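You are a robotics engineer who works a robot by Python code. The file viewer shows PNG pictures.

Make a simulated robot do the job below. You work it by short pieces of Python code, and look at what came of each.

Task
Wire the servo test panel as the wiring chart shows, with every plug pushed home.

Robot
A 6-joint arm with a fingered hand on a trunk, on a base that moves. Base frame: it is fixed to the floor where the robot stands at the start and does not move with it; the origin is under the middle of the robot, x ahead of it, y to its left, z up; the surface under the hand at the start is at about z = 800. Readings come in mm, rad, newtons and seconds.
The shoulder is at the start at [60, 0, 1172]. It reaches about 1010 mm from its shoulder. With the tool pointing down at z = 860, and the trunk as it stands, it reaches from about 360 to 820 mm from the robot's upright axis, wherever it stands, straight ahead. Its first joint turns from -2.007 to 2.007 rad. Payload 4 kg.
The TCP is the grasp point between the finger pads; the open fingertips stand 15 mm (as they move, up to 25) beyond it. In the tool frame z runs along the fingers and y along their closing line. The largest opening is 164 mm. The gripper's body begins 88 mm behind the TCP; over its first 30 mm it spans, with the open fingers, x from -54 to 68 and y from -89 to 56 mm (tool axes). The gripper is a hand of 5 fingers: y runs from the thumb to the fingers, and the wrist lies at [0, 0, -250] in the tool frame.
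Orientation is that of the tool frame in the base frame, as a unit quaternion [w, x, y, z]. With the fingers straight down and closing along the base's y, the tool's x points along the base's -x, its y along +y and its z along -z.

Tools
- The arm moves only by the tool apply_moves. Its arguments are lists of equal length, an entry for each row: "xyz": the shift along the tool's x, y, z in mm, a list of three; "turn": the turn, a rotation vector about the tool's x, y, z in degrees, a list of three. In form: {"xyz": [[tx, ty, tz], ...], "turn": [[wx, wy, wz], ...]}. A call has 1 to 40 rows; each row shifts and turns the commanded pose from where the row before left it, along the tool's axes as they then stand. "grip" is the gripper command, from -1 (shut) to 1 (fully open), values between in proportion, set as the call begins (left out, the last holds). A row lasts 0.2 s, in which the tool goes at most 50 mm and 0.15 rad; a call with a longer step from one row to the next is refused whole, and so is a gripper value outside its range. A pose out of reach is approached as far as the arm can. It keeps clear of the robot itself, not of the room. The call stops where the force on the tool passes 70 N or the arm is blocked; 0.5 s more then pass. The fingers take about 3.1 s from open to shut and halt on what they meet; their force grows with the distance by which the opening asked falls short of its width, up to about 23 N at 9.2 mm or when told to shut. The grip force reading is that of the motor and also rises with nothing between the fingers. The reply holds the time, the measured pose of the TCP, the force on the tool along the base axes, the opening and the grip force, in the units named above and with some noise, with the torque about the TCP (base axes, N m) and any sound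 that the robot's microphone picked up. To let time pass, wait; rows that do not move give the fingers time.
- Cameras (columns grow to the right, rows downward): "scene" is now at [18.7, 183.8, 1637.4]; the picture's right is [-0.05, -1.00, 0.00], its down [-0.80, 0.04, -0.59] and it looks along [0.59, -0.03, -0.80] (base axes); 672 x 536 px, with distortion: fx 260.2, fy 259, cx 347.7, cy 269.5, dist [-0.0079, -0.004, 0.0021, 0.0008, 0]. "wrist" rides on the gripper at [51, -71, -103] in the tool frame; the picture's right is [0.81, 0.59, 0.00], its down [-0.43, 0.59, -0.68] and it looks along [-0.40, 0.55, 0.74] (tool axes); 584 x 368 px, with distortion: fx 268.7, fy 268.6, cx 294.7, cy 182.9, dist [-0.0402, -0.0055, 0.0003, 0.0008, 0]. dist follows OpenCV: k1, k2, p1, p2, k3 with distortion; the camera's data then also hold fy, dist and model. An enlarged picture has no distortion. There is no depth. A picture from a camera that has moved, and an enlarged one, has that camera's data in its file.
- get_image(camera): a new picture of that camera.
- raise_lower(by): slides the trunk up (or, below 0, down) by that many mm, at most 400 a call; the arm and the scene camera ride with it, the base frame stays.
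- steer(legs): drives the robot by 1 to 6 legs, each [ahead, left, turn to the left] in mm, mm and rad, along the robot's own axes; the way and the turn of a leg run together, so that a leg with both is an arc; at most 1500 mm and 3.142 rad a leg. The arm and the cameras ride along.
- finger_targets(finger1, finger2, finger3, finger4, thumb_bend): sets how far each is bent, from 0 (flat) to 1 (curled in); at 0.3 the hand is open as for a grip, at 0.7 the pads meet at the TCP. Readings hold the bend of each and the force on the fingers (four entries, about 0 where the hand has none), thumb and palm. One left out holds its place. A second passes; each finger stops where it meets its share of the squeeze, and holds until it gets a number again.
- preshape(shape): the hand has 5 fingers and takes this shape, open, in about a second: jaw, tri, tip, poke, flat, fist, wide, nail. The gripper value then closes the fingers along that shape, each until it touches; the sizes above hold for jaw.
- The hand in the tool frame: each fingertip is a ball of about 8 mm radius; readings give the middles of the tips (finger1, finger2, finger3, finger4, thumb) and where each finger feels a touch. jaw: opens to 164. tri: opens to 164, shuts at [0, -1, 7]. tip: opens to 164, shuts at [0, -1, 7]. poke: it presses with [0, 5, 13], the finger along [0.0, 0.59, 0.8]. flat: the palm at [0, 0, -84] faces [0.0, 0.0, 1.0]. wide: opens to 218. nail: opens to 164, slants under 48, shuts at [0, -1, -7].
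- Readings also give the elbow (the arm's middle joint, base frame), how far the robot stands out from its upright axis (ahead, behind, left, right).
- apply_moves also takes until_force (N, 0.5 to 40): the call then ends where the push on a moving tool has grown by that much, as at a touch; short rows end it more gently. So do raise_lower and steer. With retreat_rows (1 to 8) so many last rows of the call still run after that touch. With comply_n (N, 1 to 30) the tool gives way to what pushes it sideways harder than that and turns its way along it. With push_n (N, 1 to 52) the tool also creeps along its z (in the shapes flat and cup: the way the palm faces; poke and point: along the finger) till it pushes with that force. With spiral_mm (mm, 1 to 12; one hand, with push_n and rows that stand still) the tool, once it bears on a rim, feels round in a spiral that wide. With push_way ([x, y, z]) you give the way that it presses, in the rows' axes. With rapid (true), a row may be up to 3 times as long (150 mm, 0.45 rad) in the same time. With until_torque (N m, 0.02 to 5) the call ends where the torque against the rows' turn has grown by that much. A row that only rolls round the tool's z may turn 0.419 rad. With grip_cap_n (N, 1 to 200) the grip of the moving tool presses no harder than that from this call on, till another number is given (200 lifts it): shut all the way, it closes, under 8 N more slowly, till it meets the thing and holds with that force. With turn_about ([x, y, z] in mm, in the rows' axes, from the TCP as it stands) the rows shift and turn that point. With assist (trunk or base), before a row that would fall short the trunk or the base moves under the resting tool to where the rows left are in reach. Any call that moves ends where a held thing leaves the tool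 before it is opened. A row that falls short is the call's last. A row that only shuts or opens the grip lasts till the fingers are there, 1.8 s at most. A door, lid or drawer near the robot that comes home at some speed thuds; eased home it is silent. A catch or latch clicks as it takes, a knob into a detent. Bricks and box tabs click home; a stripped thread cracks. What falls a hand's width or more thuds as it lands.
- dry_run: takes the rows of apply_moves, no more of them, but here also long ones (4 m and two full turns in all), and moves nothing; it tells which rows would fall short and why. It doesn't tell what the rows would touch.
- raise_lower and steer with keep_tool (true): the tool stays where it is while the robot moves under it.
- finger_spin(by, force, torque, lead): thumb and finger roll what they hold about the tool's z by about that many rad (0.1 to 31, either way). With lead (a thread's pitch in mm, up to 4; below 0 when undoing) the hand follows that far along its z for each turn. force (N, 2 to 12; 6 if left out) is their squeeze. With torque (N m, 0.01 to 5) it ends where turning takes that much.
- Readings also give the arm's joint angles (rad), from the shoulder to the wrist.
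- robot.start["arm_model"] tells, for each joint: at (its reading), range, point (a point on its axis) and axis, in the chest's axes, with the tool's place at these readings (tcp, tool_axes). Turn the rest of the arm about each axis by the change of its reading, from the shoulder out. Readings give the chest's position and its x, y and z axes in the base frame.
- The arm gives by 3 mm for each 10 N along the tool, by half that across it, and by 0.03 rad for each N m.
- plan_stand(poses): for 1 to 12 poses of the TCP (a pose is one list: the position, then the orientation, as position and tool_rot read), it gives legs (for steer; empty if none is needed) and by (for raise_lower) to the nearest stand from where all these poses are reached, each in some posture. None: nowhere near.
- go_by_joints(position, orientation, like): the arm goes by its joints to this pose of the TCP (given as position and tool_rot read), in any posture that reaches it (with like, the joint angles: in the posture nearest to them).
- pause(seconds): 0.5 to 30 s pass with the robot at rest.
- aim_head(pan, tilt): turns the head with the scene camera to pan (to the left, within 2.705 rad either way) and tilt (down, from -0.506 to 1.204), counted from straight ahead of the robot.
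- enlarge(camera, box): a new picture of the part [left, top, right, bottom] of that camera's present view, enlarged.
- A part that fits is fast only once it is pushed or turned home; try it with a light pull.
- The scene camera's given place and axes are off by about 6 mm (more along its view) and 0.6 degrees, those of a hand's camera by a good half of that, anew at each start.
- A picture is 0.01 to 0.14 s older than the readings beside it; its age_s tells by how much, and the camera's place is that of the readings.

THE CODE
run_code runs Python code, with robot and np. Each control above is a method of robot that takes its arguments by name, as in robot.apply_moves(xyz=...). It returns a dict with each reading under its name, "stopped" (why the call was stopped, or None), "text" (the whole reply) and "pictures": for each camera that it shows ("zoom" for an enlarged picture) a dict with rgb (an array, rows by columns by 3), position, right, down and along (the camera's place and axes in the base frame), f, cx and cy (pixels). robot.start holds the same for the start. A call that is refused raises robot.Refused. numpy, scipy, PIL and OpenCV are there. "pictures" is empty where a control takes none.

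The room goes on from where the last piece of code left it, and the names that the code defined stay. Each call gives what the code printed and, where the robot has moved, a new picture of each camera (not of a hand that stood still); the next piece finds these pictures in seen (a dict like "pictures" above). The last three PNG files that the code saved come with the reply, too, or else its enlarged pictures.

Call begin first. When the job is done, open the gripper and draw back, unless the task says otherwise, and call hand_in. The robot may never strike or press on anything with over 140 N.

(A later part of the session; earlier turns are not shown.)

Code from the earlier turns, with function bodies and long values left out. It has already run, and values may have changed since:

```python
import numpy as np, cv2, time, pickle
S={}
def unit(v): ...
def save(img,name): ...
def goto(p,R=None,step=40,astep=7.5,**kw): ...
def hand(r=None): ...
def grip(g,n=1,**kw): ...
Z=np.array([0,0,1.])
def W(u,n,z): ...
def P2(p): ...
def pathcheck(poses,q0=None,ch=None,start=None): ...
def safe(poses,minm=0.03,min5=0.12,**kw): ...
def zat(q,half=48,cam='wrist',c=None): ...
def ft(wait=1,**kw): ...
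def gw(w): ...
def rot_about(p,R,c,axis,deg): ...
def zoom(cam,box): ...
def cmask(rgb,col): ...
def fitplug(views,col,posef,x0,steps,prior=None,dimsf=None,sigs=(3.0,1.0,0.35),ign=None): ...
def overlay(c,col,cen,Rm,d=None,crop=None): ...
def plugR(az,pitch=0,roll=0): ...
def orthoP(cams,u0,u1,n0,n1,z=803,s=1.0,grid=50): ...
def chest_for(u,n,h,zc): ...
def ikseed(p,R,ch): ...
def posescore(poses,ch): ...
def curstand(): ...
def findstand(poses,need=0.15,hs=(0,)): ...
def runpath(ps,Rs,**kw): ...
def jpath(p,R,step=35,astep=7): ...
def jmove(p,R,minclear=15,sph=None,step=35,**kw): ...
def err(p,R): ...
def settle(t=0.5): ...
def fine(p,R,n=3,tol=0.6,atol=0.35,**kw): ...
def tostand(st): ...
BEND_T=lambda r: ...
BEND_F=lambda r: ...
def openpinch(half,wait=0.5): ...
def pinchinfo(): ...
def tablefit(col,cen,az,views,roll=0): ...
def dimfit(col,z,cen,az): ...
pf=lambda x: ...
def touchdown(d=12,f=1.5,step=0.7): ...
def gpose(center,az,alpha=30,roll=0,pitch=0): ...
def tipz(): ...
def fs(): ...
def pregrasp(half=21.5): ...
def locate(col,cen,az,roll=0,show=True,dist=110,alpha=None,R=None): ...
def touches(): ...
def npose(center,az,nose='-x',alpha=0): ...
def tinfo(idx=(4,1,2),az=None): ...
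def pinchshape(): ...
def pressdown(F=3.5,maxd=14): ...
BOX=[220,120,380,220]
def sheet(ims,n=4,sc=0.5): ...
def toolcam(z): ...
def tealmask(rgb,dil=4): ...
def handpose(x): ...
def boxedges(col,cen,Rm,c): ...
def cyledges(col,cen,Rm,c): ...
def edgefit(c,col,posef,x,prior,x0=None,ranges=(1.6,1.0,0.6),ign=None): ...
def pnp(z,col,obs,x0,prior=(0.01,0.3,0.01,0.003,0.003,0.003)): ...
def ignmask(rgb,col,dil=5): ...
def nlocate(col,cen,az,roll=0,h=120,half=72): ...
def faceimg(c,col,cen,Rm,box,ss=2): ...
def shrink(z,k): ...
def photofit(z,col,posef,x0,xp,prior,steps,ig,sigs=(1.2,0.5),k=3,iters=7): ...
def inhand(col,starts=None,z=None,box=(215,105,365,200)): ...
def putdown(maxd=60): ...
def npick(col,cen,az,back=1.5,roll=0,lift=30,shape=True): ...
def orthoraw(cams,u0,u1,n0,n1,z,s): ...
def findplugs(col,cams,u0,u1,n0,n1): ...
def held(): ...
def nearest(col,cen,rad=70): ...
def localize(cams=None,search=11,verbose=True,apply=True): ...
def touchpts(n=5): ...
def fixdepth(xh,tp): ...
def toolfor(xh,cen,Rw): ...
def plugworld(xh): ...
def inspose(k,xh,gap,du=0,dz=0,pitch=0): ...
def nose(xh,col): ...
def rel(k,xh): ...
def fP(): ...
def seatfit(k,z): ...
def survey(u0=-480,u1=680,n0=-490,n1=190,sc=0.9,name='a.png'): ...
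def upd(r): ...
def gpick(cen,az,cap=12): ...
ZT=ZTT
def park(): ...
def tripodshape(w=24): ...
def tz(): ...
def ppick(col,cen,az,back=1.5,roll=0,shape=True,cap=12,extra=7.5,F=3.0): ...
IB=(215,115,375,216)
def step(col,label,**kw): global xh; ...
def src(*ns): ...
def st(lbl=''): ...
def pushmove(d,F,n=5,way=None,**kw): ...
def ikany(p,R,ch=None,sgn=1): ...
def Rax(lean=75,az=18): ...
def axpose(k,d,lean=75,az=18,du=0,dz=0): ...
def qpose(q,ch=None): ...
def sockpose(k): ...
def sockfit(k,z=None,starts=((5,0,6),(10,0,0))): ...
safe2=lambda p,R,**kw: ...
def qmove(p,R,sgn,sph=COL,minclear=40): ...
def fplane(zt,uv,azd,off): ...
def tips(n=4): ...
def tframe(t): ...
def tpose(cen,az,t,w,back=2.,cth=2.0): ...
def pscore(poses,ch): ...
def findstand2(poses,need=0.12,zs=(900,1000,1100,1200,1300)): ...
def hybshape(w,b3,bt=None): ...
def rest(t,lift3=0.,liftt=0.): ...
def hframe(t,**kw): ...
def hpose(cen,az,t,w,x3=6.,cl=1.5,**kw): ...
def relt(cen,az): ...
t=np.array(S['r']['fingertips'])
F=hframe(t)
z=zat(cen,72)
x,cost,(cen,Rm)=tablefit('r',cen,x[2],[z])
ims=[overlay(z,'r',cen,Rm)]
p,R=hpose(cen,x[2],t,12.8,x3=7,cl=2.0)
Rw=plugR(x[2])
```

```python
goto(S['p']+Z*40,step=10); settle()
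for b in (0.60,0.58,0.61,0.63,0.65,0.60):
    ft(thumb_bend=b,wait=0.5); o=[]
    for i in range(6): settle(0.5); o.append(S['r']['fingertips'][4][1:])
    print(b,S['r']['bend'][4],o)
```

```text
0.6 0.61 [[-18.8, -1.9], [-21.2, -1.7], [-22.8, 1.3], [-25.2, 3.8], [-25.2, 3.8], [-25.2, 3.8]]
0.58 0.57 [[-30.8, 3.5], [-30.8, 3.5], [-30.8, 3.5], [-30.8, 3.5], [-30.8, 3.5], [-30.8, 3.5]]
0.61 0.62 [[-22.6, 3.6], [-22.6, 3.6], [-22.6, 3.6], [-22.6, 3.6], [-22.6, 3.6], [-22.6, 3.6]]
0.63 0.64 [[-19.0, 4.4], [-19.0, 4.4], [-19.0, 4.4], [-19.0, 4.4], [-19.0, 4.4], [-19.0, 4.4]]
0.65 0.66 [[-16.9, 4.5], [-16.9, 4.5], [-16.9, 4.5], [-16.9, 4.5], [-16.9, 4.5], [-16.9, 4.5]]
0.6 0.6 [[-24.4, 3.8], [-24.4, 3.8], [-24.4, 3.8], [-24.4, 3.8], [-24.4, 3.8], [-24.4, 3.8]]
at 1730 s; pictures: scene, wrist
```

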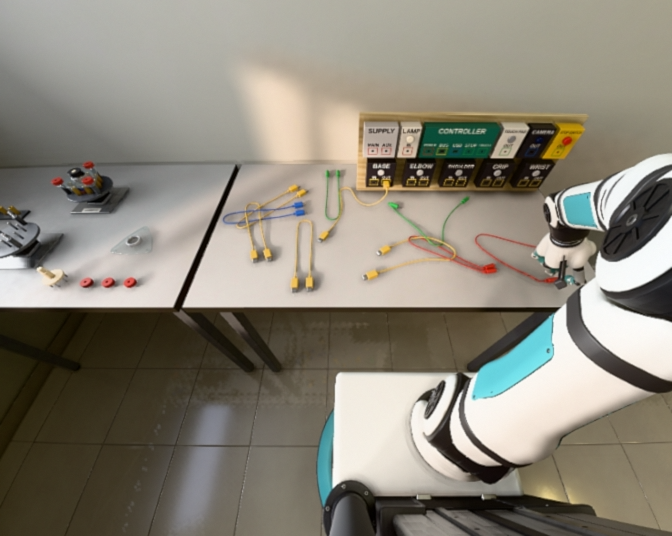

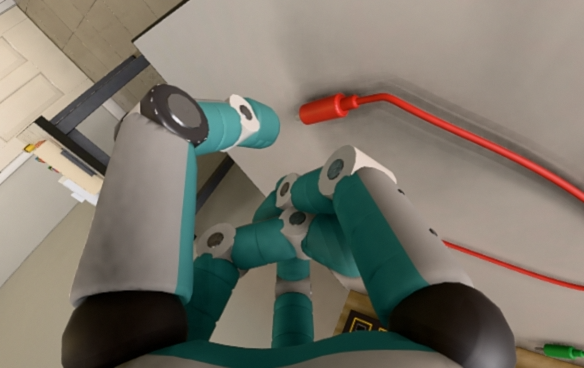

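```python
def hframe(t,h=(9.5,10.0,10.0)):
    up=np.array([0,0,-1.])
    for i in range(8):
        A=t[4]-up*h[0];B=t[2]-up*h[2];C=t[1]-up*h[1]; up=unit(np.cross(B-A,C-A)); up*=-np.sign(up[2])
    a=t[2]-t[1]; a=unit(a-up*(a@up)); return np.c_[a,np.cross(up,a),up]
def hpose(cen,az,t,w,x3=6.,cl=1.5,h=(9.5,10.0,10.0)):
    F=hframe(t,h); R=plugR(az)@F.T
    c=t[2]-F[:,0]*x3-F[:,1]*(8+cl+w/2)-F[:,2]*h[2]
    return np.r_[cen[:2],ZT]-R@c,R
def T(): return S['r'].get('touch')
t=np.array(S['r']['fingertips']); F=hframe(t); print(F,np.degrees(np.arcsin(F[2,0])))
p,R=hpose(cen,x[2],t,12.8); safe([(p+Z*60,R)]); settle(0.8)
z=zat(cen,72); x,cost,(cen,Rm)=tablefit('r',cen,x[2],[z]); print(x,cost)
p,R=hpose(cen,x[2],t,12.8,x3=9,cl=2.0)
safe([(p+Z*30,R)],grip_cap_n=200); print(fine(p+Z*8,R))
pressdown(1.5); print('down',tinfo(),fP(),relt(cen,x[2]),T()); ims=[zoom('wrist',BOX)['rgb']]
ft(thumb_bend=1.0,wait=0.5); print('shut',tinfo(),fP(),relt(cen,x[2]),S['r']['bend']); ims.append(zoom('wrist',BOX)['rgb'])
goto(S['p']+Z*12,step=4); settle(); print('lifted',tinfo(),fP()); ims.append(zoom('wrist',BOX)['rgb'])
sheet(ims,3,0.7)
```

```text
[[-0.844 -0.027 -0.536]
 [ 0.008  0.998 -0.062]
 [ 0.537 -0.057 -0.842]] 32.470004123086326
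[ 512.307 -388.339  -82.365] 5.21810243728752
(np.float64(1.2480385415727093), np.float64(0.16903094202070162))
down 4:[-0.3, -18.0, -5.4] z816.5 f0.1 dNone | 1:[8.7, 13.8, -7.6] z811.6 f2.4 d[17.6, 18.2, 1.8] | 2:[-10.5, 15.0, 6.8] z809.7 f0.0 dNone [-0.3  2.4  0.5] [[-6.0, -16.9, 16.8], [-14.4, 14.8, 11.9], [9.6, 15.6, 10.0]] [None, [26.3, 32.0, -5.8], None, None, None]
shut 4:[0.2, 6.0, -10.5] z820.6 f0.0 dNone | 1:[9.7, 15.6, -6.2] z811.3 f2.2 d[16.7, 18.3, 1.2] | 2:[-11.0, 17.9, 8.3] z810.1 f0.6 d[3.2, 1.8, 8.4] [-0.3  4.   1.5] [[-7.7, 8.8, 20.9], [-13.3, 18.0, 11.6], [12.0, 19.9, 10.4]] [0.91, 0.7, 0.63, 1.0, 0.8]
lifted 4:[0.7, 7.1, -12.4] z831.2 f0.0 dNone | 1:[10.8, 15.5, -6.8] z820.6 f0.0 dNone | 2:[-9.4, 14.0, 6.7] z820.1 f0.0 dNone [-0.2 -0.2 -0. ]
at 1746 s; pictures: scene, wrist, a.png
```

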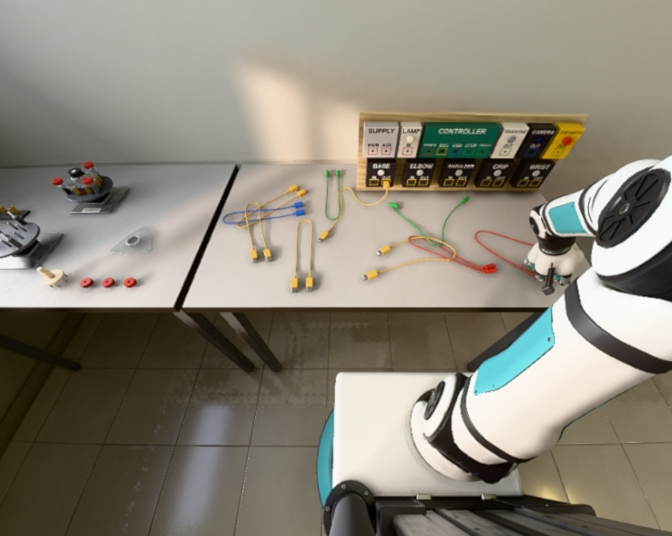

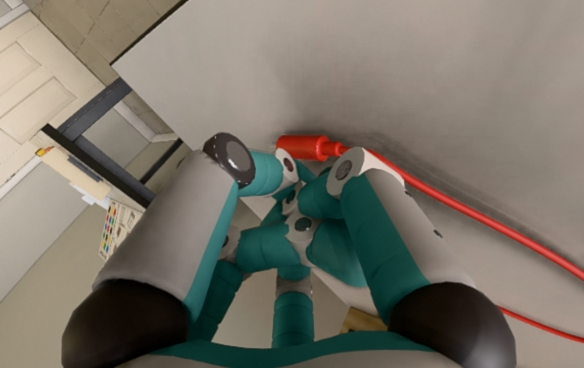

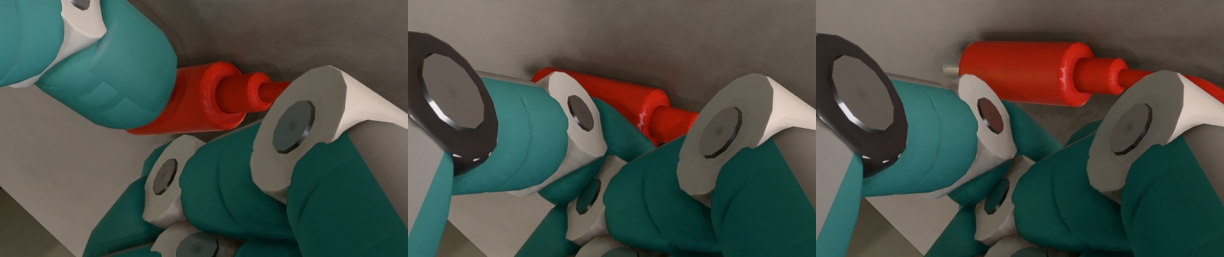

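```python
def watch(lbl,n=4):
    o=[]
    for i in range(n): settle(0.5); o.append(S['r']['fingertips'][4][1:])
    print(lbl,S['r']['bend'],o,S['r']['grip_force'],S['r']['width'])
goto(S['p']+Z*40,step=10); settle()
ft(thumb_bend=0.55,wait=1.0); ft(thumb_bend=0.55,wait=0.5); watch('0.55')
ft(thumb_bend=0.60,wait=0.5); watch('0.60')
goto(S['p']+Z*5); watch('move')
goto(S['p']-Z*5,grip_cap_n=200); watch('cap')
hand()
```

```text
0.55 [0.91, 0.71, 0.65, 1.0, 0.56] [[-34.6, 5.5], [-34.6, 5.5], [-34.6, 5.5], [-34.6, 5.5]] 0.1 41.3
0.60 [0.91, 0.71, 0.65, 1.0, 0.61] [[-24.7, 3.9], [-24.7, 3.9], [-24.7, 3.9], [-24.7, 3.9]] 0.1 33.6
move [0.91, 0.71, 0.65, 1.0, 0.61] [[-24.7, 3.9], [-24.7, 3.9], [-24.7, 3.9], [-24.7, 3.9]] 0.0 33.6
cap [0.91, 0.71, 0.65, 1.0, 0.61] [[-24.7, 3.9], [-24.7, 3.9], [-24.7, 3.9], [-24.7, 3.9]] 0.0 33.6
fingers w 33.6 bend [0.91, 0.71, 0.65, 1.0, 0.61] tips [[-14.3, 6.0, -30.0], [10.2, 13.5, -7.2], [-9.4, 14.0, 6.7], [20.9, 7.2, -54.1], [0.2, -24.7, 3.9]]
at 1762 s; pictures: scene, wrist
```

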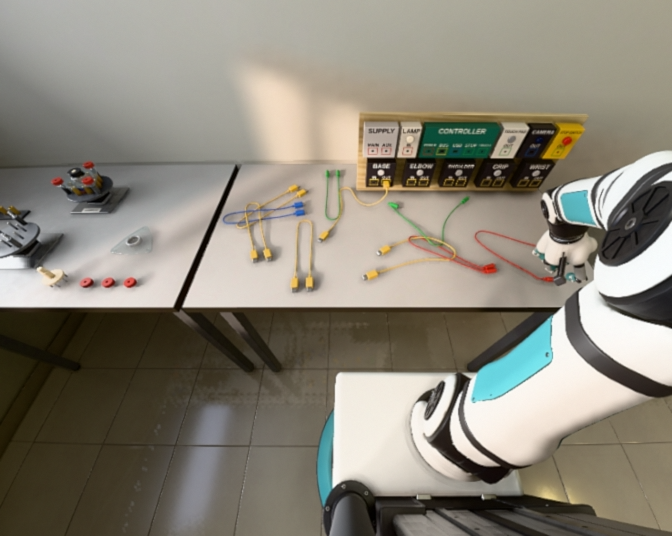

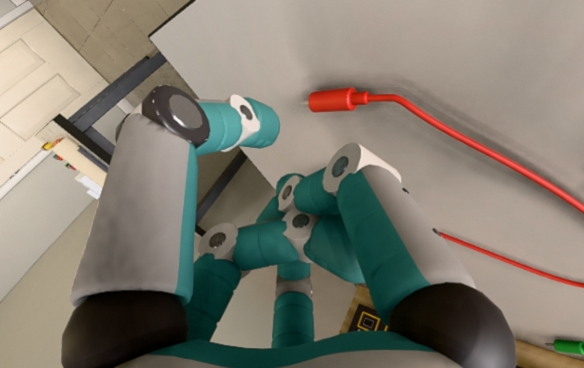

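```python
t=np.array(S['r']['fingertips']); H=(9.5,11.6,10.0); F=hframe(t,H); print(F,np.degrees(np.arcsin(F[2,0])))
z=zat(cen,72); x,cost,(cen,Rm)=tablefit('r',cen,x[2],[z]); print(x,cost)
p,R=hpose(cen,x[2],t,12.8,x3=9,cl=2.0,h=H)
safe([(p+Z*30,R)]); watch('30'); print(fine(p+Z*8,R)); watch('8')
pressdown(1.0); print('down',tinfo(),fP(),relt(cen,x[2]),T()); watch('down',6)
```

```text
[[-0.852 -0.014 -0.523]
 [ 0.017  0.998 -0.055]
 [ 0.523 -0.056 -0.851]] 31.52630345501296
[ 512.516 -387.295  -94.213] 5.384667265127037
30 [0.91, 0.71, 0.65, 1.0, 0.61] [[-24.7, 3.9], [-24.7, 3.9], [-24.7, 3.9], [-24.7, 3.9]] 0.1 33.6
(np.float64(2.1320549925746897), np.float64(0.5198211435687656))
8 [0.91, 0.71, 0.65, 1.0, 0.61] [[-24.7, 3.9], [-24.7, 3.9], [-24.7, 3.9], [-24.7, 3.9]] 0.1 33.6
down 4:[0.4, -19.2, -5.3] z817.9 f0.0 dNone | 1:[9.8, 14.2, -8.2] z813.4 f0.6 d[17.2, 17.9, 1.7] | 2:[-10.1, 15.5, 6.3] z811.3 f1.5 d[4.8, 0.9, 9.5] [0.1 1.5 0.2] [[-6.1, -16.2, 18.2], [-15.3, 17.1, 13.7], [9.3, 18.0, 11.6]] [None, [27.0, 32.1, -6.5], [-5.3, 16.4, 15.8], None, None]
down [0.91, 0.72, 0.65, 1.0, 0.61] [[-18.6, -3.7], [-20.6, -0.5], [-20.9, -1.4], [-20.0, -3.5], [-18.3, -4.9], [-18.3, -4.9]] 1.1 22.2
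at 1781 s; pictures: scene, wrist, 1943_zoom.png
```

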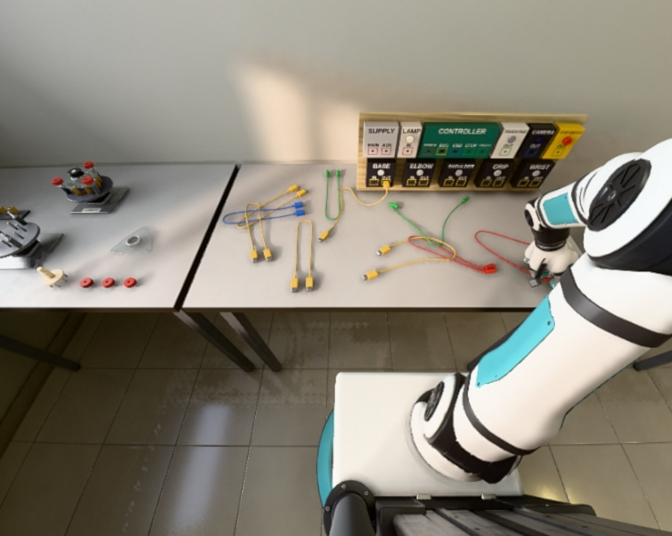

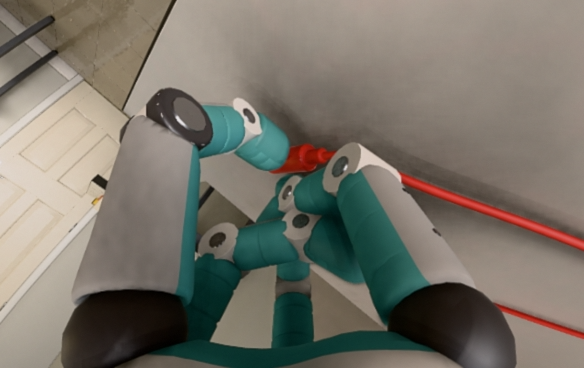

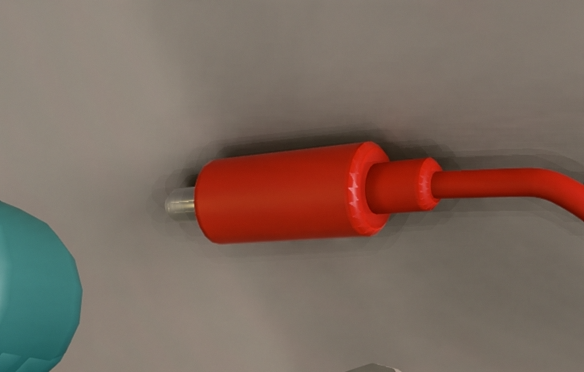

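```python
goto(S['p']+Z*110,step=15); settle()
t=hybshape(20,0.655); hand()
H=(8.5,8.7,9.8); F=hframe(t,H); print(F,np.degrees(np.arcsin(F[2,0])),((t-t[2])@F)[[4,1]])
p,R=hpose(cen,x[2],t,12.8,h=H); safe([(p+Z*60,R)]); settle(0.8)
z=zat(cen,72); x,cost,(cen,Rm)=tablefit('r',cen,x[2],[z]); print(x,cost)
p,R=hpose(cen,x[2],t,12.8,x3=10,cl=1.8,h=H)
safe([(p+Z*30,R)],grip_cap_n=200); print(fine(p+Z*8,R))
pressdown(2.0); print('down',tinfo(),fP(),relt(cen,x[2]),T()); ims=[zoom('wrist',BOX)['rgb']]
ft(thumb_bend=1.0,wait=0.5); print('shut',tinfo(),fP(),relt(cen,x[2]),S['r']['bend']); ims.append(zoom('wrist',BOX)['rgb'])
goto(S['p']+Z*12,step=4); settle(); print('lifted',tinfo(),fP()); ims.append(zoom('wrist',BOX)['rgb'])
sheet(ims,3,0.7)
```

```text
fingers w 88.0 bend [0.16, 0.71, 0.65, 1.0, 0.58] tips [[102.0, -34.0, -2.4], [11.3, 14.6, -7.1], [-9.8, 14.8, 6.2], [19.2, 6.1, -46.5], [-0.4, -17.9, -7.5]]
[[-0.822  0.122 -0.556]
 [-0.002  0.976  0.216]
 [ 0.569  0.179 -0.803]] 34.69237906530417 [[-15.477 -33.228  -1.3  ]
 [-24.918   0.     -1.1  ]]
[ 572.18  -328.891  -41.98 ] 0.0
(np.float64(53.80925622053015), np.float64(2.5324588232728016))
down 4:[-0.4, -17.9, -7.5] z868.9 f0.0 dNone | 1:[11.3, 14.6, -7.1] z869.4 f0.1 dNone | 2:[-9.8, 14.8, 6.2] z869.9 f0.0 dNone [-0.6 13.2 -1.3] [[4.9, -11.7, 69.2], [-5.8, 21.1, 69.7], [19.1, 22.1, 70.2]] [[91.9, -33.9, 12.9], None, None, None, None]
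shut 4:[0.3, 21.0, -25.4] z891.3 f0.0 dNone | 1:[11.3, 15.2, -7.2] z869.3 f0.1 dNone | 2:[-9.8, 14.8, 6.2] z869.7 f0.0 dNone [-0.7 13.1 -1.6] [[-6.9, 22.6, 91.6], [-6.0, 21.6, 69.6], [19.0, 21.9, 70.0]] [0.29, 0.71, 0.65, 1.0, 0.95]
lifted 4:[-0.2, 21.2, -29.3] z904.0 f0.1 dNone | 1:[11.3, 15.2, -7.2] z878.6 f0.0 dNone | 2:[-9.8, 14.8, 6.2] z879.7 f0.0 dNone [-0.1 -0.1 -0. ]
at 1819 s; hardest force stop 94 N; pictures: scene, wrist, a.png
```

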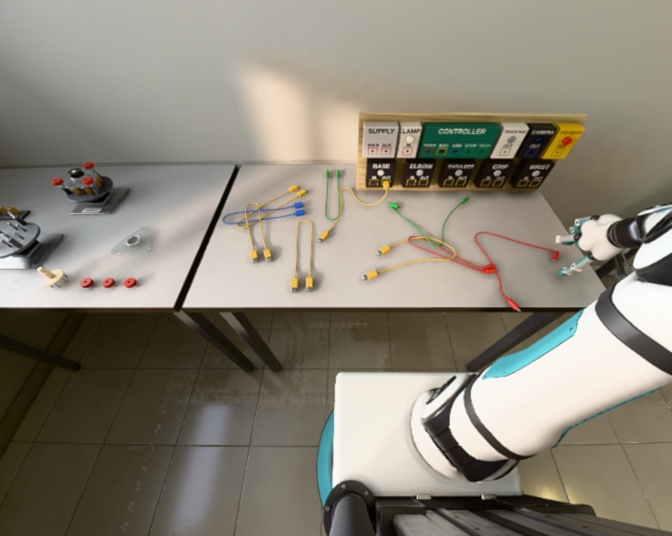

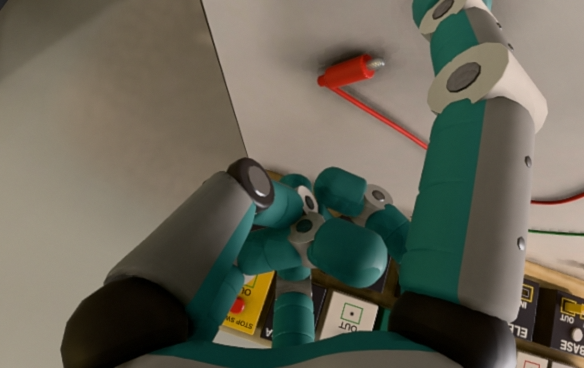

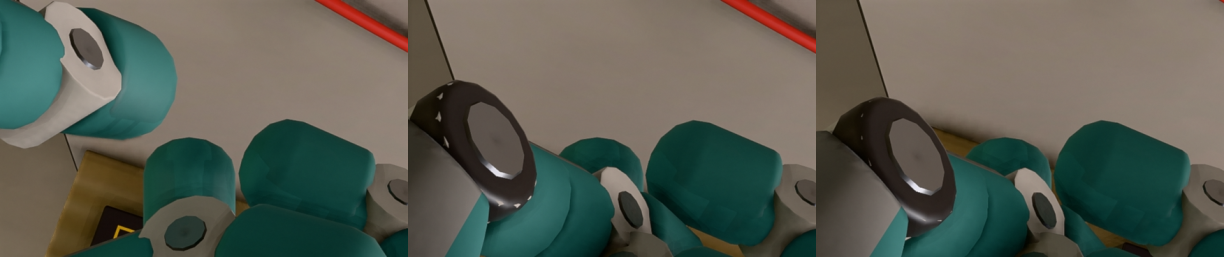

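```python
print(S['r']['stops so far'])
goto(S['p']+Z*140,step=15,until_force=5); settle(); hand()
cams=survey(150,680,-520,-150,2.0)
```

```text
5, the hardest at 94 N
fingers w 87.0 bend [0.32, 0.71, 0.65, 1.0, 0.93] tips [[82.6, -26.0, 8.9], [11.3, 15.2, -7.2], [-9.8, 14.8, 6.2], [20.9, 10.9, -54.8], [0.7, 22.9, -29.0]]
at 1826 s; pictures: scene, wrist, a.png
```

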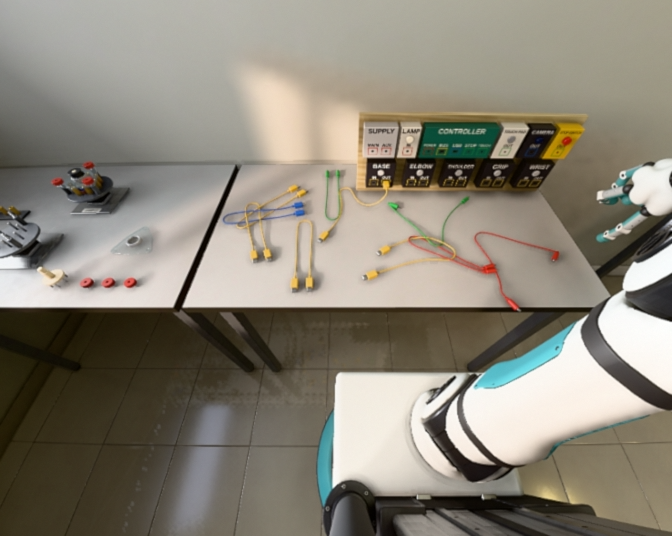

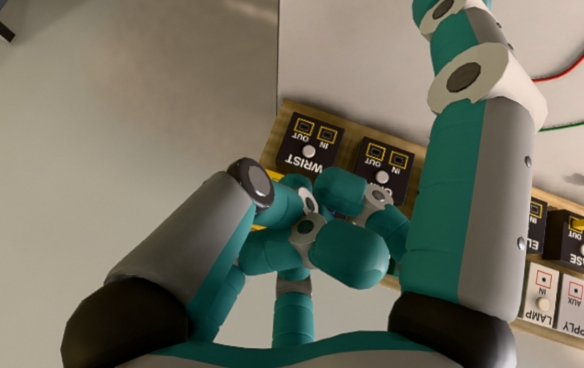

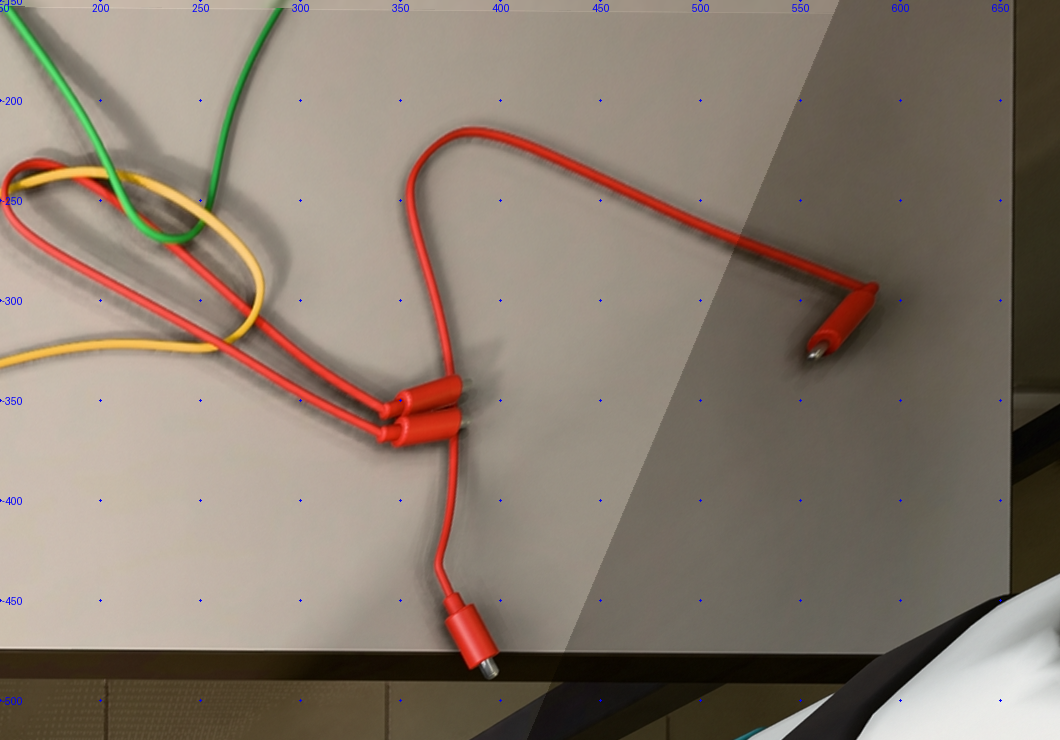

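```python
def down(p,R,step=8,f=4.,**kw):
    """guarded straight move"""
    q,m,m5=pathcheck([(p,R)])
    if m<0.03 or m5<0.12: raise Exception(f'path bad {m} {m5} {q}')
    r=goto(p,R,step=step,until_force=f,**kw)
    if r['stopped']: raise Exception('guard: '+r['stopped']+str(fP()))
    return r
NAIL=np.array([[113,-36,-11,10],[-113,-36,-11,10],[0,-20,-7,9],[12,16,-7,9],[-12,16,-7,9],[0,-61,-42,11],[33,46,-42,11],[-33,46,-42,11],[52,-70,-110,26],[0,0,-105,56],[0,0,-190,42],[0,0,-250,58]],float)
def nailopen(w):
    upd(robot.preshape(shape='nail')); settle(2.0); grip(gw(w),12,grip_cap_n=200); settle(0.5)
    for k in range(6):
        b=S['r']['bend']
        if b[0]<0.12 and b[3]<0.12: return
        settle(1.0)
    raise Exception(f'fingers 1/4 not flat {b}')
def locate2(col,cen,az,roll=0,h=110,nose='-x',sph=NAIL):
    p,R=npose(np.r_[cen[:2],ZT+h],az,nose); jmove(p,R,sph=sph); settle(0.8)
    z=zat(cen,72); c0=cen.copy()
    for k in range(2):
        x,cost,(cen,Rm)=tablefit(col,cen,az,[z],roll); az=x[2]
        if cost<15: break
    S['ov']=overlay(z,col,cen,Rm); print('table pose',x.round(1),round(cost,1))
    if not 0.3<cost<40 or np.linalg.norm(cen-c0)>22: raise Exception('bad fit')
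    return cen,x[2]
upd(robot.raise_lower(by=190.)); settle(); nailopen(24); hand()
cen=W(385,-467,ZT+6.4); az=-152
for ns in('-x','+x'):
    p,R=npose(np.r_[cen[:2],ZT+10],az,ns); print(ns,findstand2([(p,R),(p+Z*100,R)]))
```

```text
nail w 23.9 bend [0.0, 0.7, 0.7, 0.0, 0.58] tips [[113.0, -36.6, -10.6], [11.1, 16.2, -8.2], [-11.6, 16.0, -6.6], [-112.0, -36.2, -10.1], [0.2, -19.8, -6.9]]
-x ((np.float64(150.7820148532708), np.float64(-796.0818340039478), 0, 1000), np.float64(0.1902624825354189), [array([ 0.719,  0.103,  0.   ,  2.375, -0.002,  0.663,  0.365]), array([ 0.719, -0.103,  0.   ,  2.292, -0.002,  0.952,  0.365])])
+x ((np.float64(150.7820148532708), np.float64(-796.0818340039478), 0, 1000), np.float64(0.18501694465519503), [array([ 0.717,  0.099,  0.   ,  2.381, -0.002,  0.662, -2.775]), array([ 0.717, -0.107,  0.   ,  2.297, -0.002,  0.952, -2.775])])
at 1838 s; pictures: scene, wrist
```

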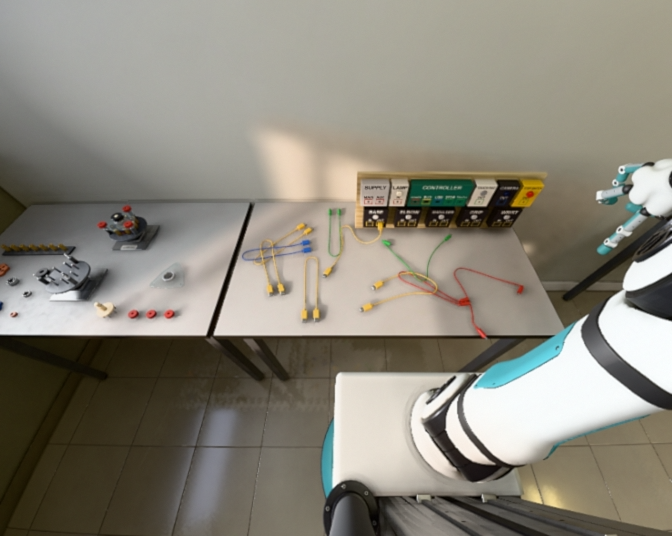

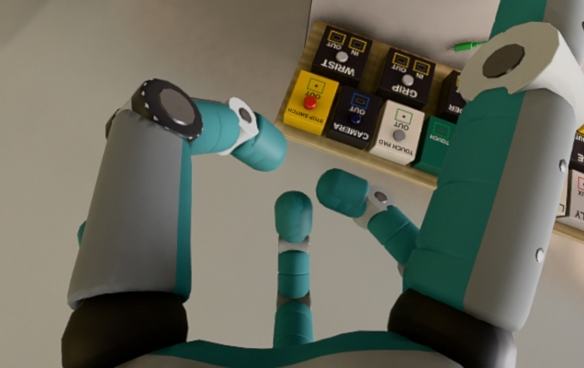

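```python
upd(robot.raise_lower(by=-70.)); settle()
cen,az=locate2('r',cen,az); save(S['ov'],'a.png')
def gpick(cen,az,cap=12,back=0.,nose='-x'):
    c=cen-plugR(az)[:,0]*back
    p,R=npose(np.r_[c[:2],ZT+10],az,nose); safe([(p+Z*40,R)]); down(p+Z*7,R); fine(p+Z*6,R)
    upd(robot.apply_moves(xyz=[[0,0,0]]*8,turn=[[0,0,0]]*8,push_n=3)); print(fP(),tinfo())
    zs=(S['p']+np.array(S['r']['fingertips'])@S['R'].T)[[4,1,2],2]-ZT
    if zs.min()>11: raise Exception(f'not on table {zs} {S["r"]["finger forces"]}')
    upd(robot.apply_moves(xyz=[[0,0,0]]*10,turn=[[0,0,0]]*10,push_n=3,grip=-1,grip_cap_n=5))
    goto(S['p']+Z*24,step=6); settle(); grip(-1,5,grip_cap_n=cap); settle(); print(tinfo())
    return held()
print(gpick(cen,az,back=2.5)); save(zoom('wrist',BOX)['rgb'],'b.png')
```

```text
table pose [ 377.8 -463.1 -151.3] 4.3
[ 0.1  0.1 -0. ] 4:[0.2, -19.8, -6.9] z808.3 f0.0 dNone | 1:[11.1, 16.2, -8.2] z809.5 f0.1 dNone | 2:[-11.6, 16.0, -6.6] z807.8 f0.1 dNone
4:[-0.8, -13.4, -7.8] z832.1 f11.0 d[1.5, 4.7, -0.2] | 1:[7.7, 11.2, -7.1] z831.4 f5.4 d[0.9, -6.3, 0.8] | 2:[-7.5, 11.0, -7.8] z832.0 f5.5 d[-0.3, -5.2, -0.4]
True
at 1860 s; pictures: scene, wrist, a.png, b.png
```

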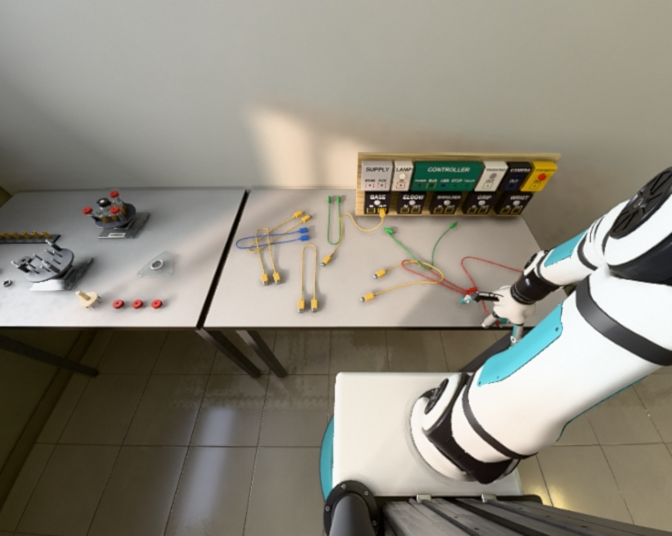

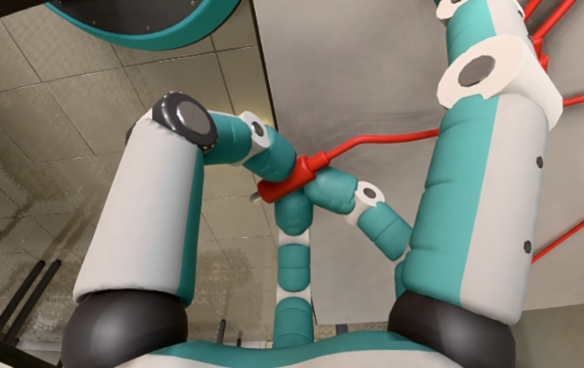

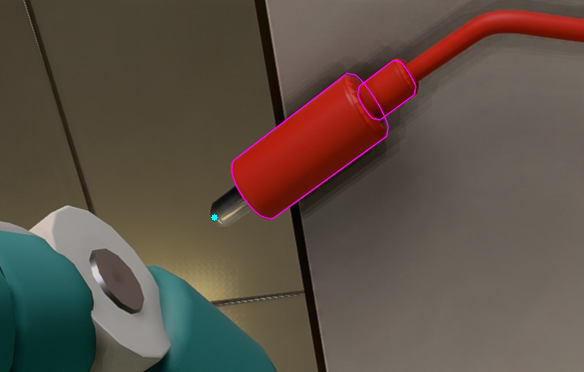

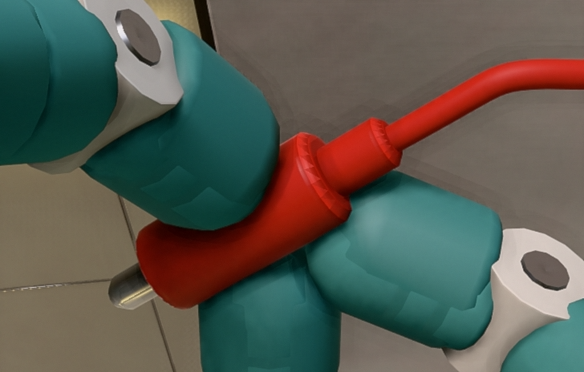

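```python
p,R=npose(W(500,-375,ZT+45),-100); safe([(S['p']+Z*15,S['R']),(p,R)],step=15); settle()
safe([(p-Z*17,R)]); settle()
ims=[]; xh,c=inhand('r',[(0,0,0)],box=IB); print(tinfo(),xh.round(1),c); ims.append(S['ov'])
step('r','f3 .70',finger3=0.70); hand()
step('r','f3 .70',finger3=0.70); hand()
sheet(ims,3,0.7)
```

```text
4:[-0.8, -13.4, -7.8] z829.7 f12.5 d[1.0, 5.5, 0.7] | 1:[7.8, 9.6, -8.2] z830.1 f6.0 d[-0.3, -4.5, 2.1] | 2:[-8.1, 9.9, -8.2] z830.0 f6.4 d[-0.3, -4.5, 0.9] [-1.9 -3.5 -7.7  3.6  2.3  0. ] 6.085050772241044
f3 .70 4:[-0.4, -11.3, -7.8] z829.7 f10.4 d[0.6, 4.2, 1.8] | 1:[9.4, 10.3, -7.5] z829.4 f5.0 d[0.1, -4.5, 1.1] | 2:[-6.6, 11.9, -4.4] z826.2 f5.2 d[-1.1, -5.7, 1.8] 
      [-2.2 -1.7 -4.4  4.2  5.5  0. ] 5.4
fingers w 77.0 bend [0.27, 0.73, 0.72, 0.18, 0.62] tips [[88.8, -29.3, 4.6], [9.4, 10.3, -7.5], [-6.6, 11.9, -4.4], [-97.6, -32.0, 1.4], [-0.4, -11.3, -7.8]]
f3 .70 4:[-0.4, -11.3, -7.8] z829.7 f10.3 d[-0.4, 4.0, 4.3] | 1:[9.4, 10.3, -7.5] z829.4 f5.0 d[0.1, -4.8, 0.4] | 2:[-6.9, 11.1, -1.0] z822.8 f5.1 d[-0.3, -6.1, -0.2] 
      [-1.8 -1.8 -3.6  4.7 10.7 -0. ] 4.6
fingers w 76.6 bend [0.27, 0.73, 0.71, 0.18, 0.62] tips [[88.8, -29.3, 4.6], [9.4, 10.3, -7.5], [-6.9, 11.1, -1.0], [-97.6, -32.0, 1.4], [-0.4, -11.3, -7.8]]
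at 1868 s; pictures: scene, wrist, a.png
```

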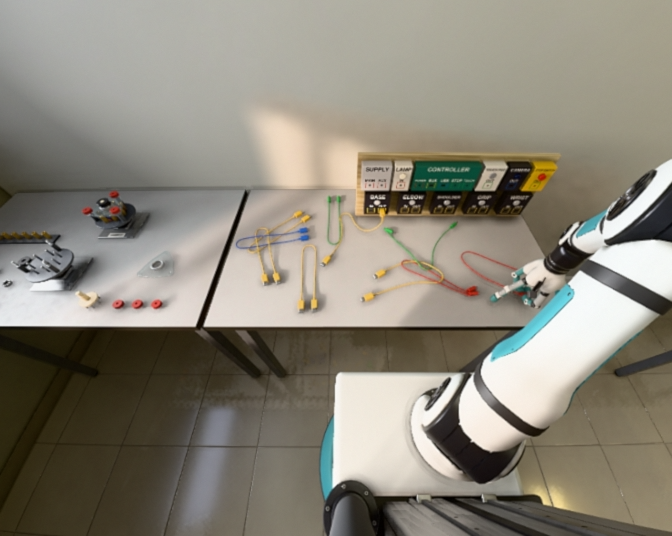

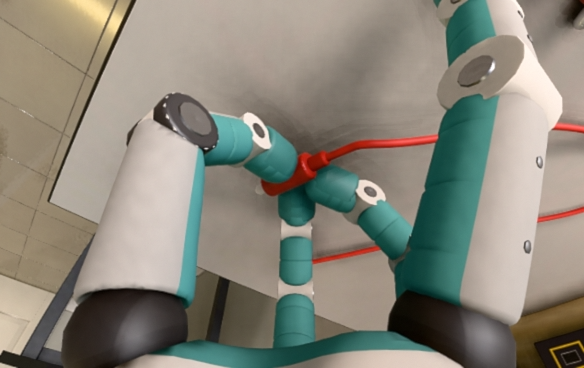

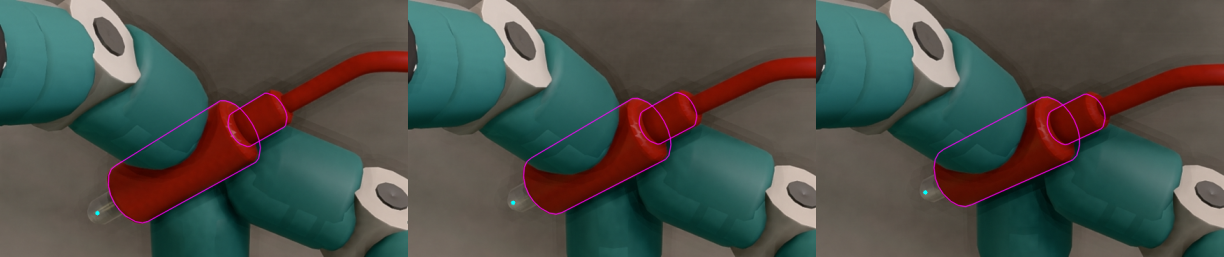

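```python
ims=[]
for i in range(4):
    if not step('r','f3 .70',finger3=0.70): break
print(S['r']['bend'])
sheet(ims,2,0.8)
```

```text
f3 .70 4:[-0.4, -11.3, -7.8] z829.7 f10.3 d[0.0, 3.8, 3.8] | 1:[9.4, 10.3, -7.5] z829.4 f5.1 d[-0.3, -5.1, 0.4] | 2:[-6.9, 11.1, -1.0] z822.8 f5.1 d[-0.2, -4.5, -0.2] 
      [-1.9 -1.8 -3.4  4.6 10.3  0. ] 4.6
f3 .70 4:[-0.4, -11.3, -7.8] z829.7 f10.4 d[0.5, 3.4, 3.3] | 1:[9.4, 10.3, -7.5] z829.4 f5.0 d[0.0, -5.6, -0.2] | 2:[-6.9, 11.1, -1.0] z822.8 f5.2 d[-0.2, -5.0, -1.2] 
      [-1.8 -1.8 -3.5  4.8 10.6  0. ] 4.6
f3 .70 4:[-0.4, -11.3, -7.8] z829.7 f10.4 d[-1.0, 4.5, 3.6] | 1:[9.4, 10.3, -7.5] z829.4 f5.0 d[-0.6, -5.5, 0.6] | 2:[-6.9, 11.1, -1.0] z822.8 f5.1 d[0.4, -5.5, -0.5] 
      [-1.8 -1.9 -3.6  5.  10.8  0. ] 4.6
f3 .70 4:[-0.4, -11.3, -7.8] z829.7 f10.4 d[-0.2, 4.2, 4.1] | 1:[9.4, 10.3, -7.5] z829.4 f4.9 d[-0.5, -4.2, 0.4] | 2:[-6.9, 11.1, -1.0] z822.8 f5.0 d[-0.1, -4.8, -0.9] 
      [-2.1 -1.6 -3.1  4.2  9.8  0. ] 4.6
[0.27, 0.73, 0.71, 0.18, 0.62]
at 1874 s; pictures: scene, wrist, a.png
```

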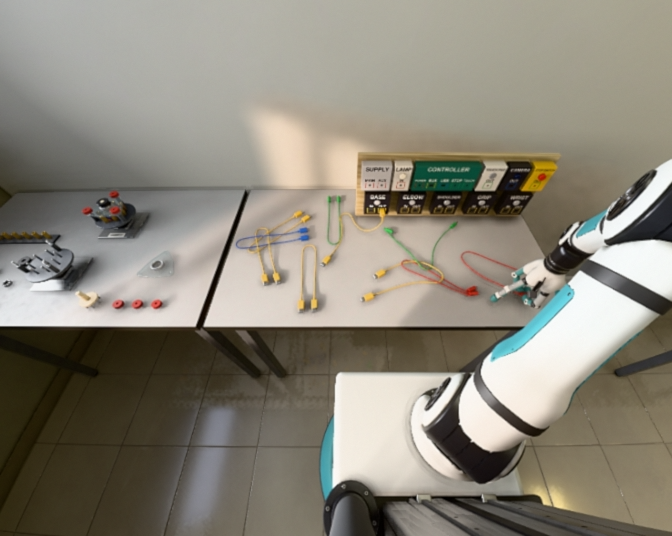

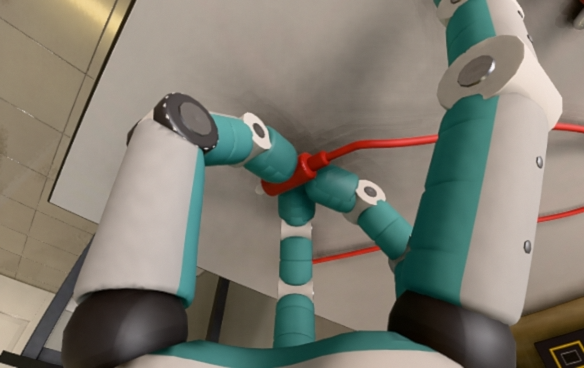

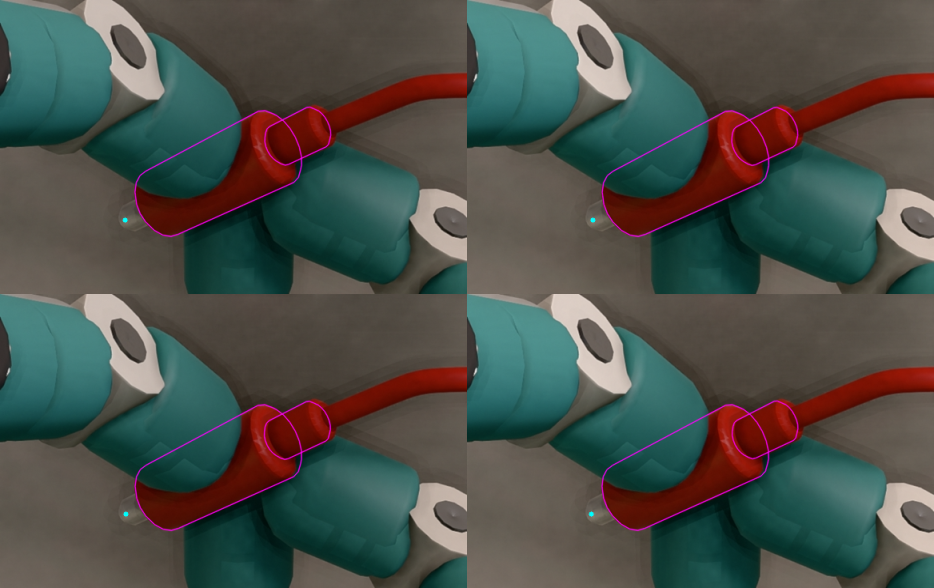

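```python
ims=[]
for b in (0.69,0.68,0.67,0.66):
    if not step('r',f'f3 {b}',finger3=b): break
    if S['r']['finger forces'][4]<4: break
print(S['r']['bend'])
sheet(ims,2,0.8)
```

```text
f3 0.69 4:[-0.4, -11.3, -7.8] z829.7 f9.7 d[1.5, 4.6, 2.6] | 1:[9.4, 10.3, -7.5] z829.4 f5.9 d[-0.6, -6.0, 0.5] | 2:[-6.7, 11.9, 1.8] z820.0 f3.4 d[-1.6, -5.8, -1.9] 
      [-1.6 -1.6 -4.   5.5  9.4 -0. ] 4.7
f3 0.68 4:[0.2, -11.0, -9.7] z831.6 f8.6 d[2.0, 5.5, 4.9] | 1:[8.5, 11.2, -6.4] z828.3 f6.7 d[-0.8, -6.8, -0.1] | 2:[-9.6, 13.6, 3.2] z818.6 f1.2 d[-1.5, -6.4, -2.9] 
      [-1.7 -0.1 -4.6  9.6  5.7 -0. ] 4.7
f3 0.67 4:[0.2, -11.0, -9.7] z831.6 f8.8 d[1.5, 4.9, 4.2] | 1:[8.5, 11.2, -6.4] z828.3 f6.7 d[-0.8, -5.5, -0.6] | 2:[-8.6, 12.1, 4.8] z817.0 f1.5 d[-1.8, -5.0, -3.8] 
      [-1.1 -1.1 -6.   9.8  7.1 -0. ] 4.7
f3 0.66 4:[-0.4, -10.6, -10.0] z831.9 f7.6 d[2.1, 5.3, 3.8] | 1:[10.5, 12.7, -6.5] z828.4 f6.2 d[-3.0, -6.4, 0.4] | 2:[-11.2, 15.9, 5.6] z816.2 f0.7 d[-0.8, -5.6, -4.7] 
      [-0.9  0.2 -5.8 14.   6.4 -0. ] 4.6
[0.27, 0.72, 0.65, 0.18, 0.97]
at 1880 s; pictures: scene, wrist, a.png
```

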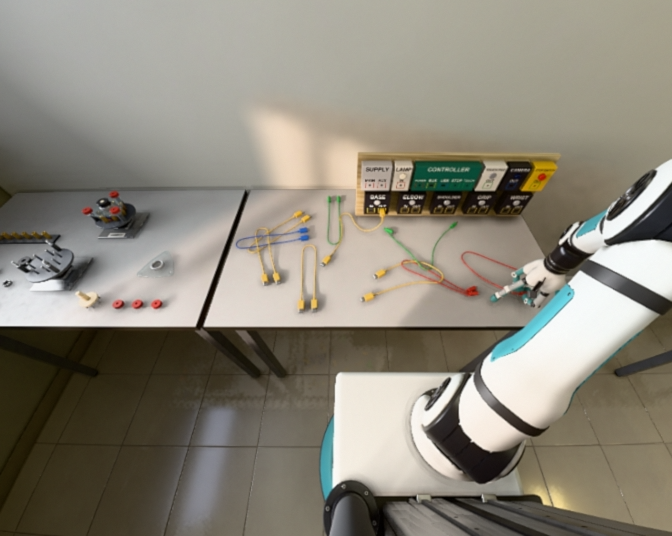

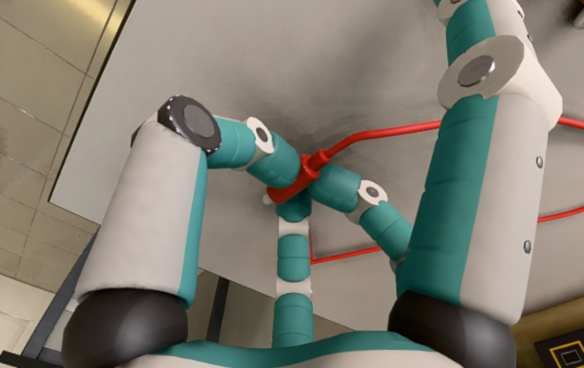

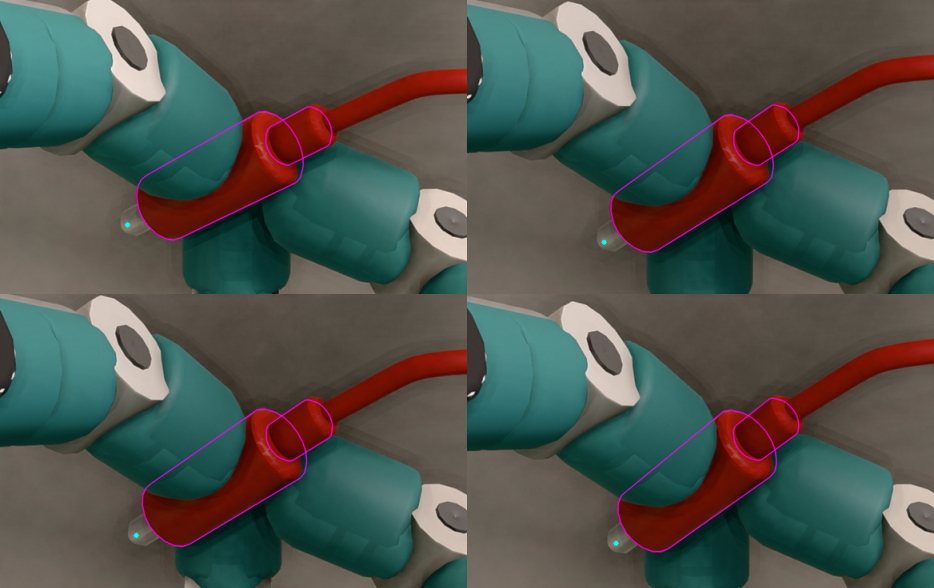

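```python
r=goto(S['p']-Z*20,step=2,until_force=1.5); print(r['stopped'],fP(),S['r']['finger forces'],tinfo())
ft(thumb_bend=0.55,wait=0.5); ft(finger2=0.6,finger3=0.6,wait=0.5); goto(S['p']+Z*110,step=15); settle(); print(tinfo())
def tripodshape(w=24):
    nailopen(w)
    for k in range(7):
        ft(finger4=1.0,wait=0.8)
        if S['r']['bend'][3]>0.97: break
    b=S['r']['bend']
    if b[3]<0.97 or b[0]>0.2: raise Exception(f'shape {b}')
tripodshape(20.3); hand()
cen,az=nearest('r',W(500,-375,ZT)); print(P2(cen),az)
cen,az=locate2('r',cen,az); save(S['ov'],'a.png')
```

```text
stopped in row 5: the force on the tool changed by as much as was asked; the commanded pose now lies on the row's line, as far along as the tool got [-0.   1.8 -0.1] [0.1, 6.0, 3.0, 0.0, 7.1, 0.0] 4:[-0.4, -10.6, -10.0] z825.7 f7.1 d[2.4, 5.4, 4.1] | 1:[10.5, 12.7, -6.5] z822.2 f6.0 d[-2.5, -6.5, 0.4] | 2:[-10.3, 14.0, 6.1] z809.6 f3.0 d[0.0, -2.8, 2.5]
4:[0.1, -39.3, 7.0] z918.5 f0.0 dNone | 1:[15.7, 22.1, 5.9] z919.5 f0.0 dNone | 2:[-16.8, 23.5, 7.1] z918.2 f0.1 dNone
fingers w 98.2 bend [0.0, 0.71, 0.71, 1.0, 0.59] tips [[111.7, -36.2, -9.6], [9.8, 14.8, -6.9], [-10.5, 13.8, -7.1], [20.2, 7.0, -47.4], [0.5, -18.2, -7.1]]
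[ 502.2 -377.8  806.2] -96.0
table pose [ 503.4 -376.2  -94.5] 4.4
at 1904 s; pictures: scene, wrist, a.png
```

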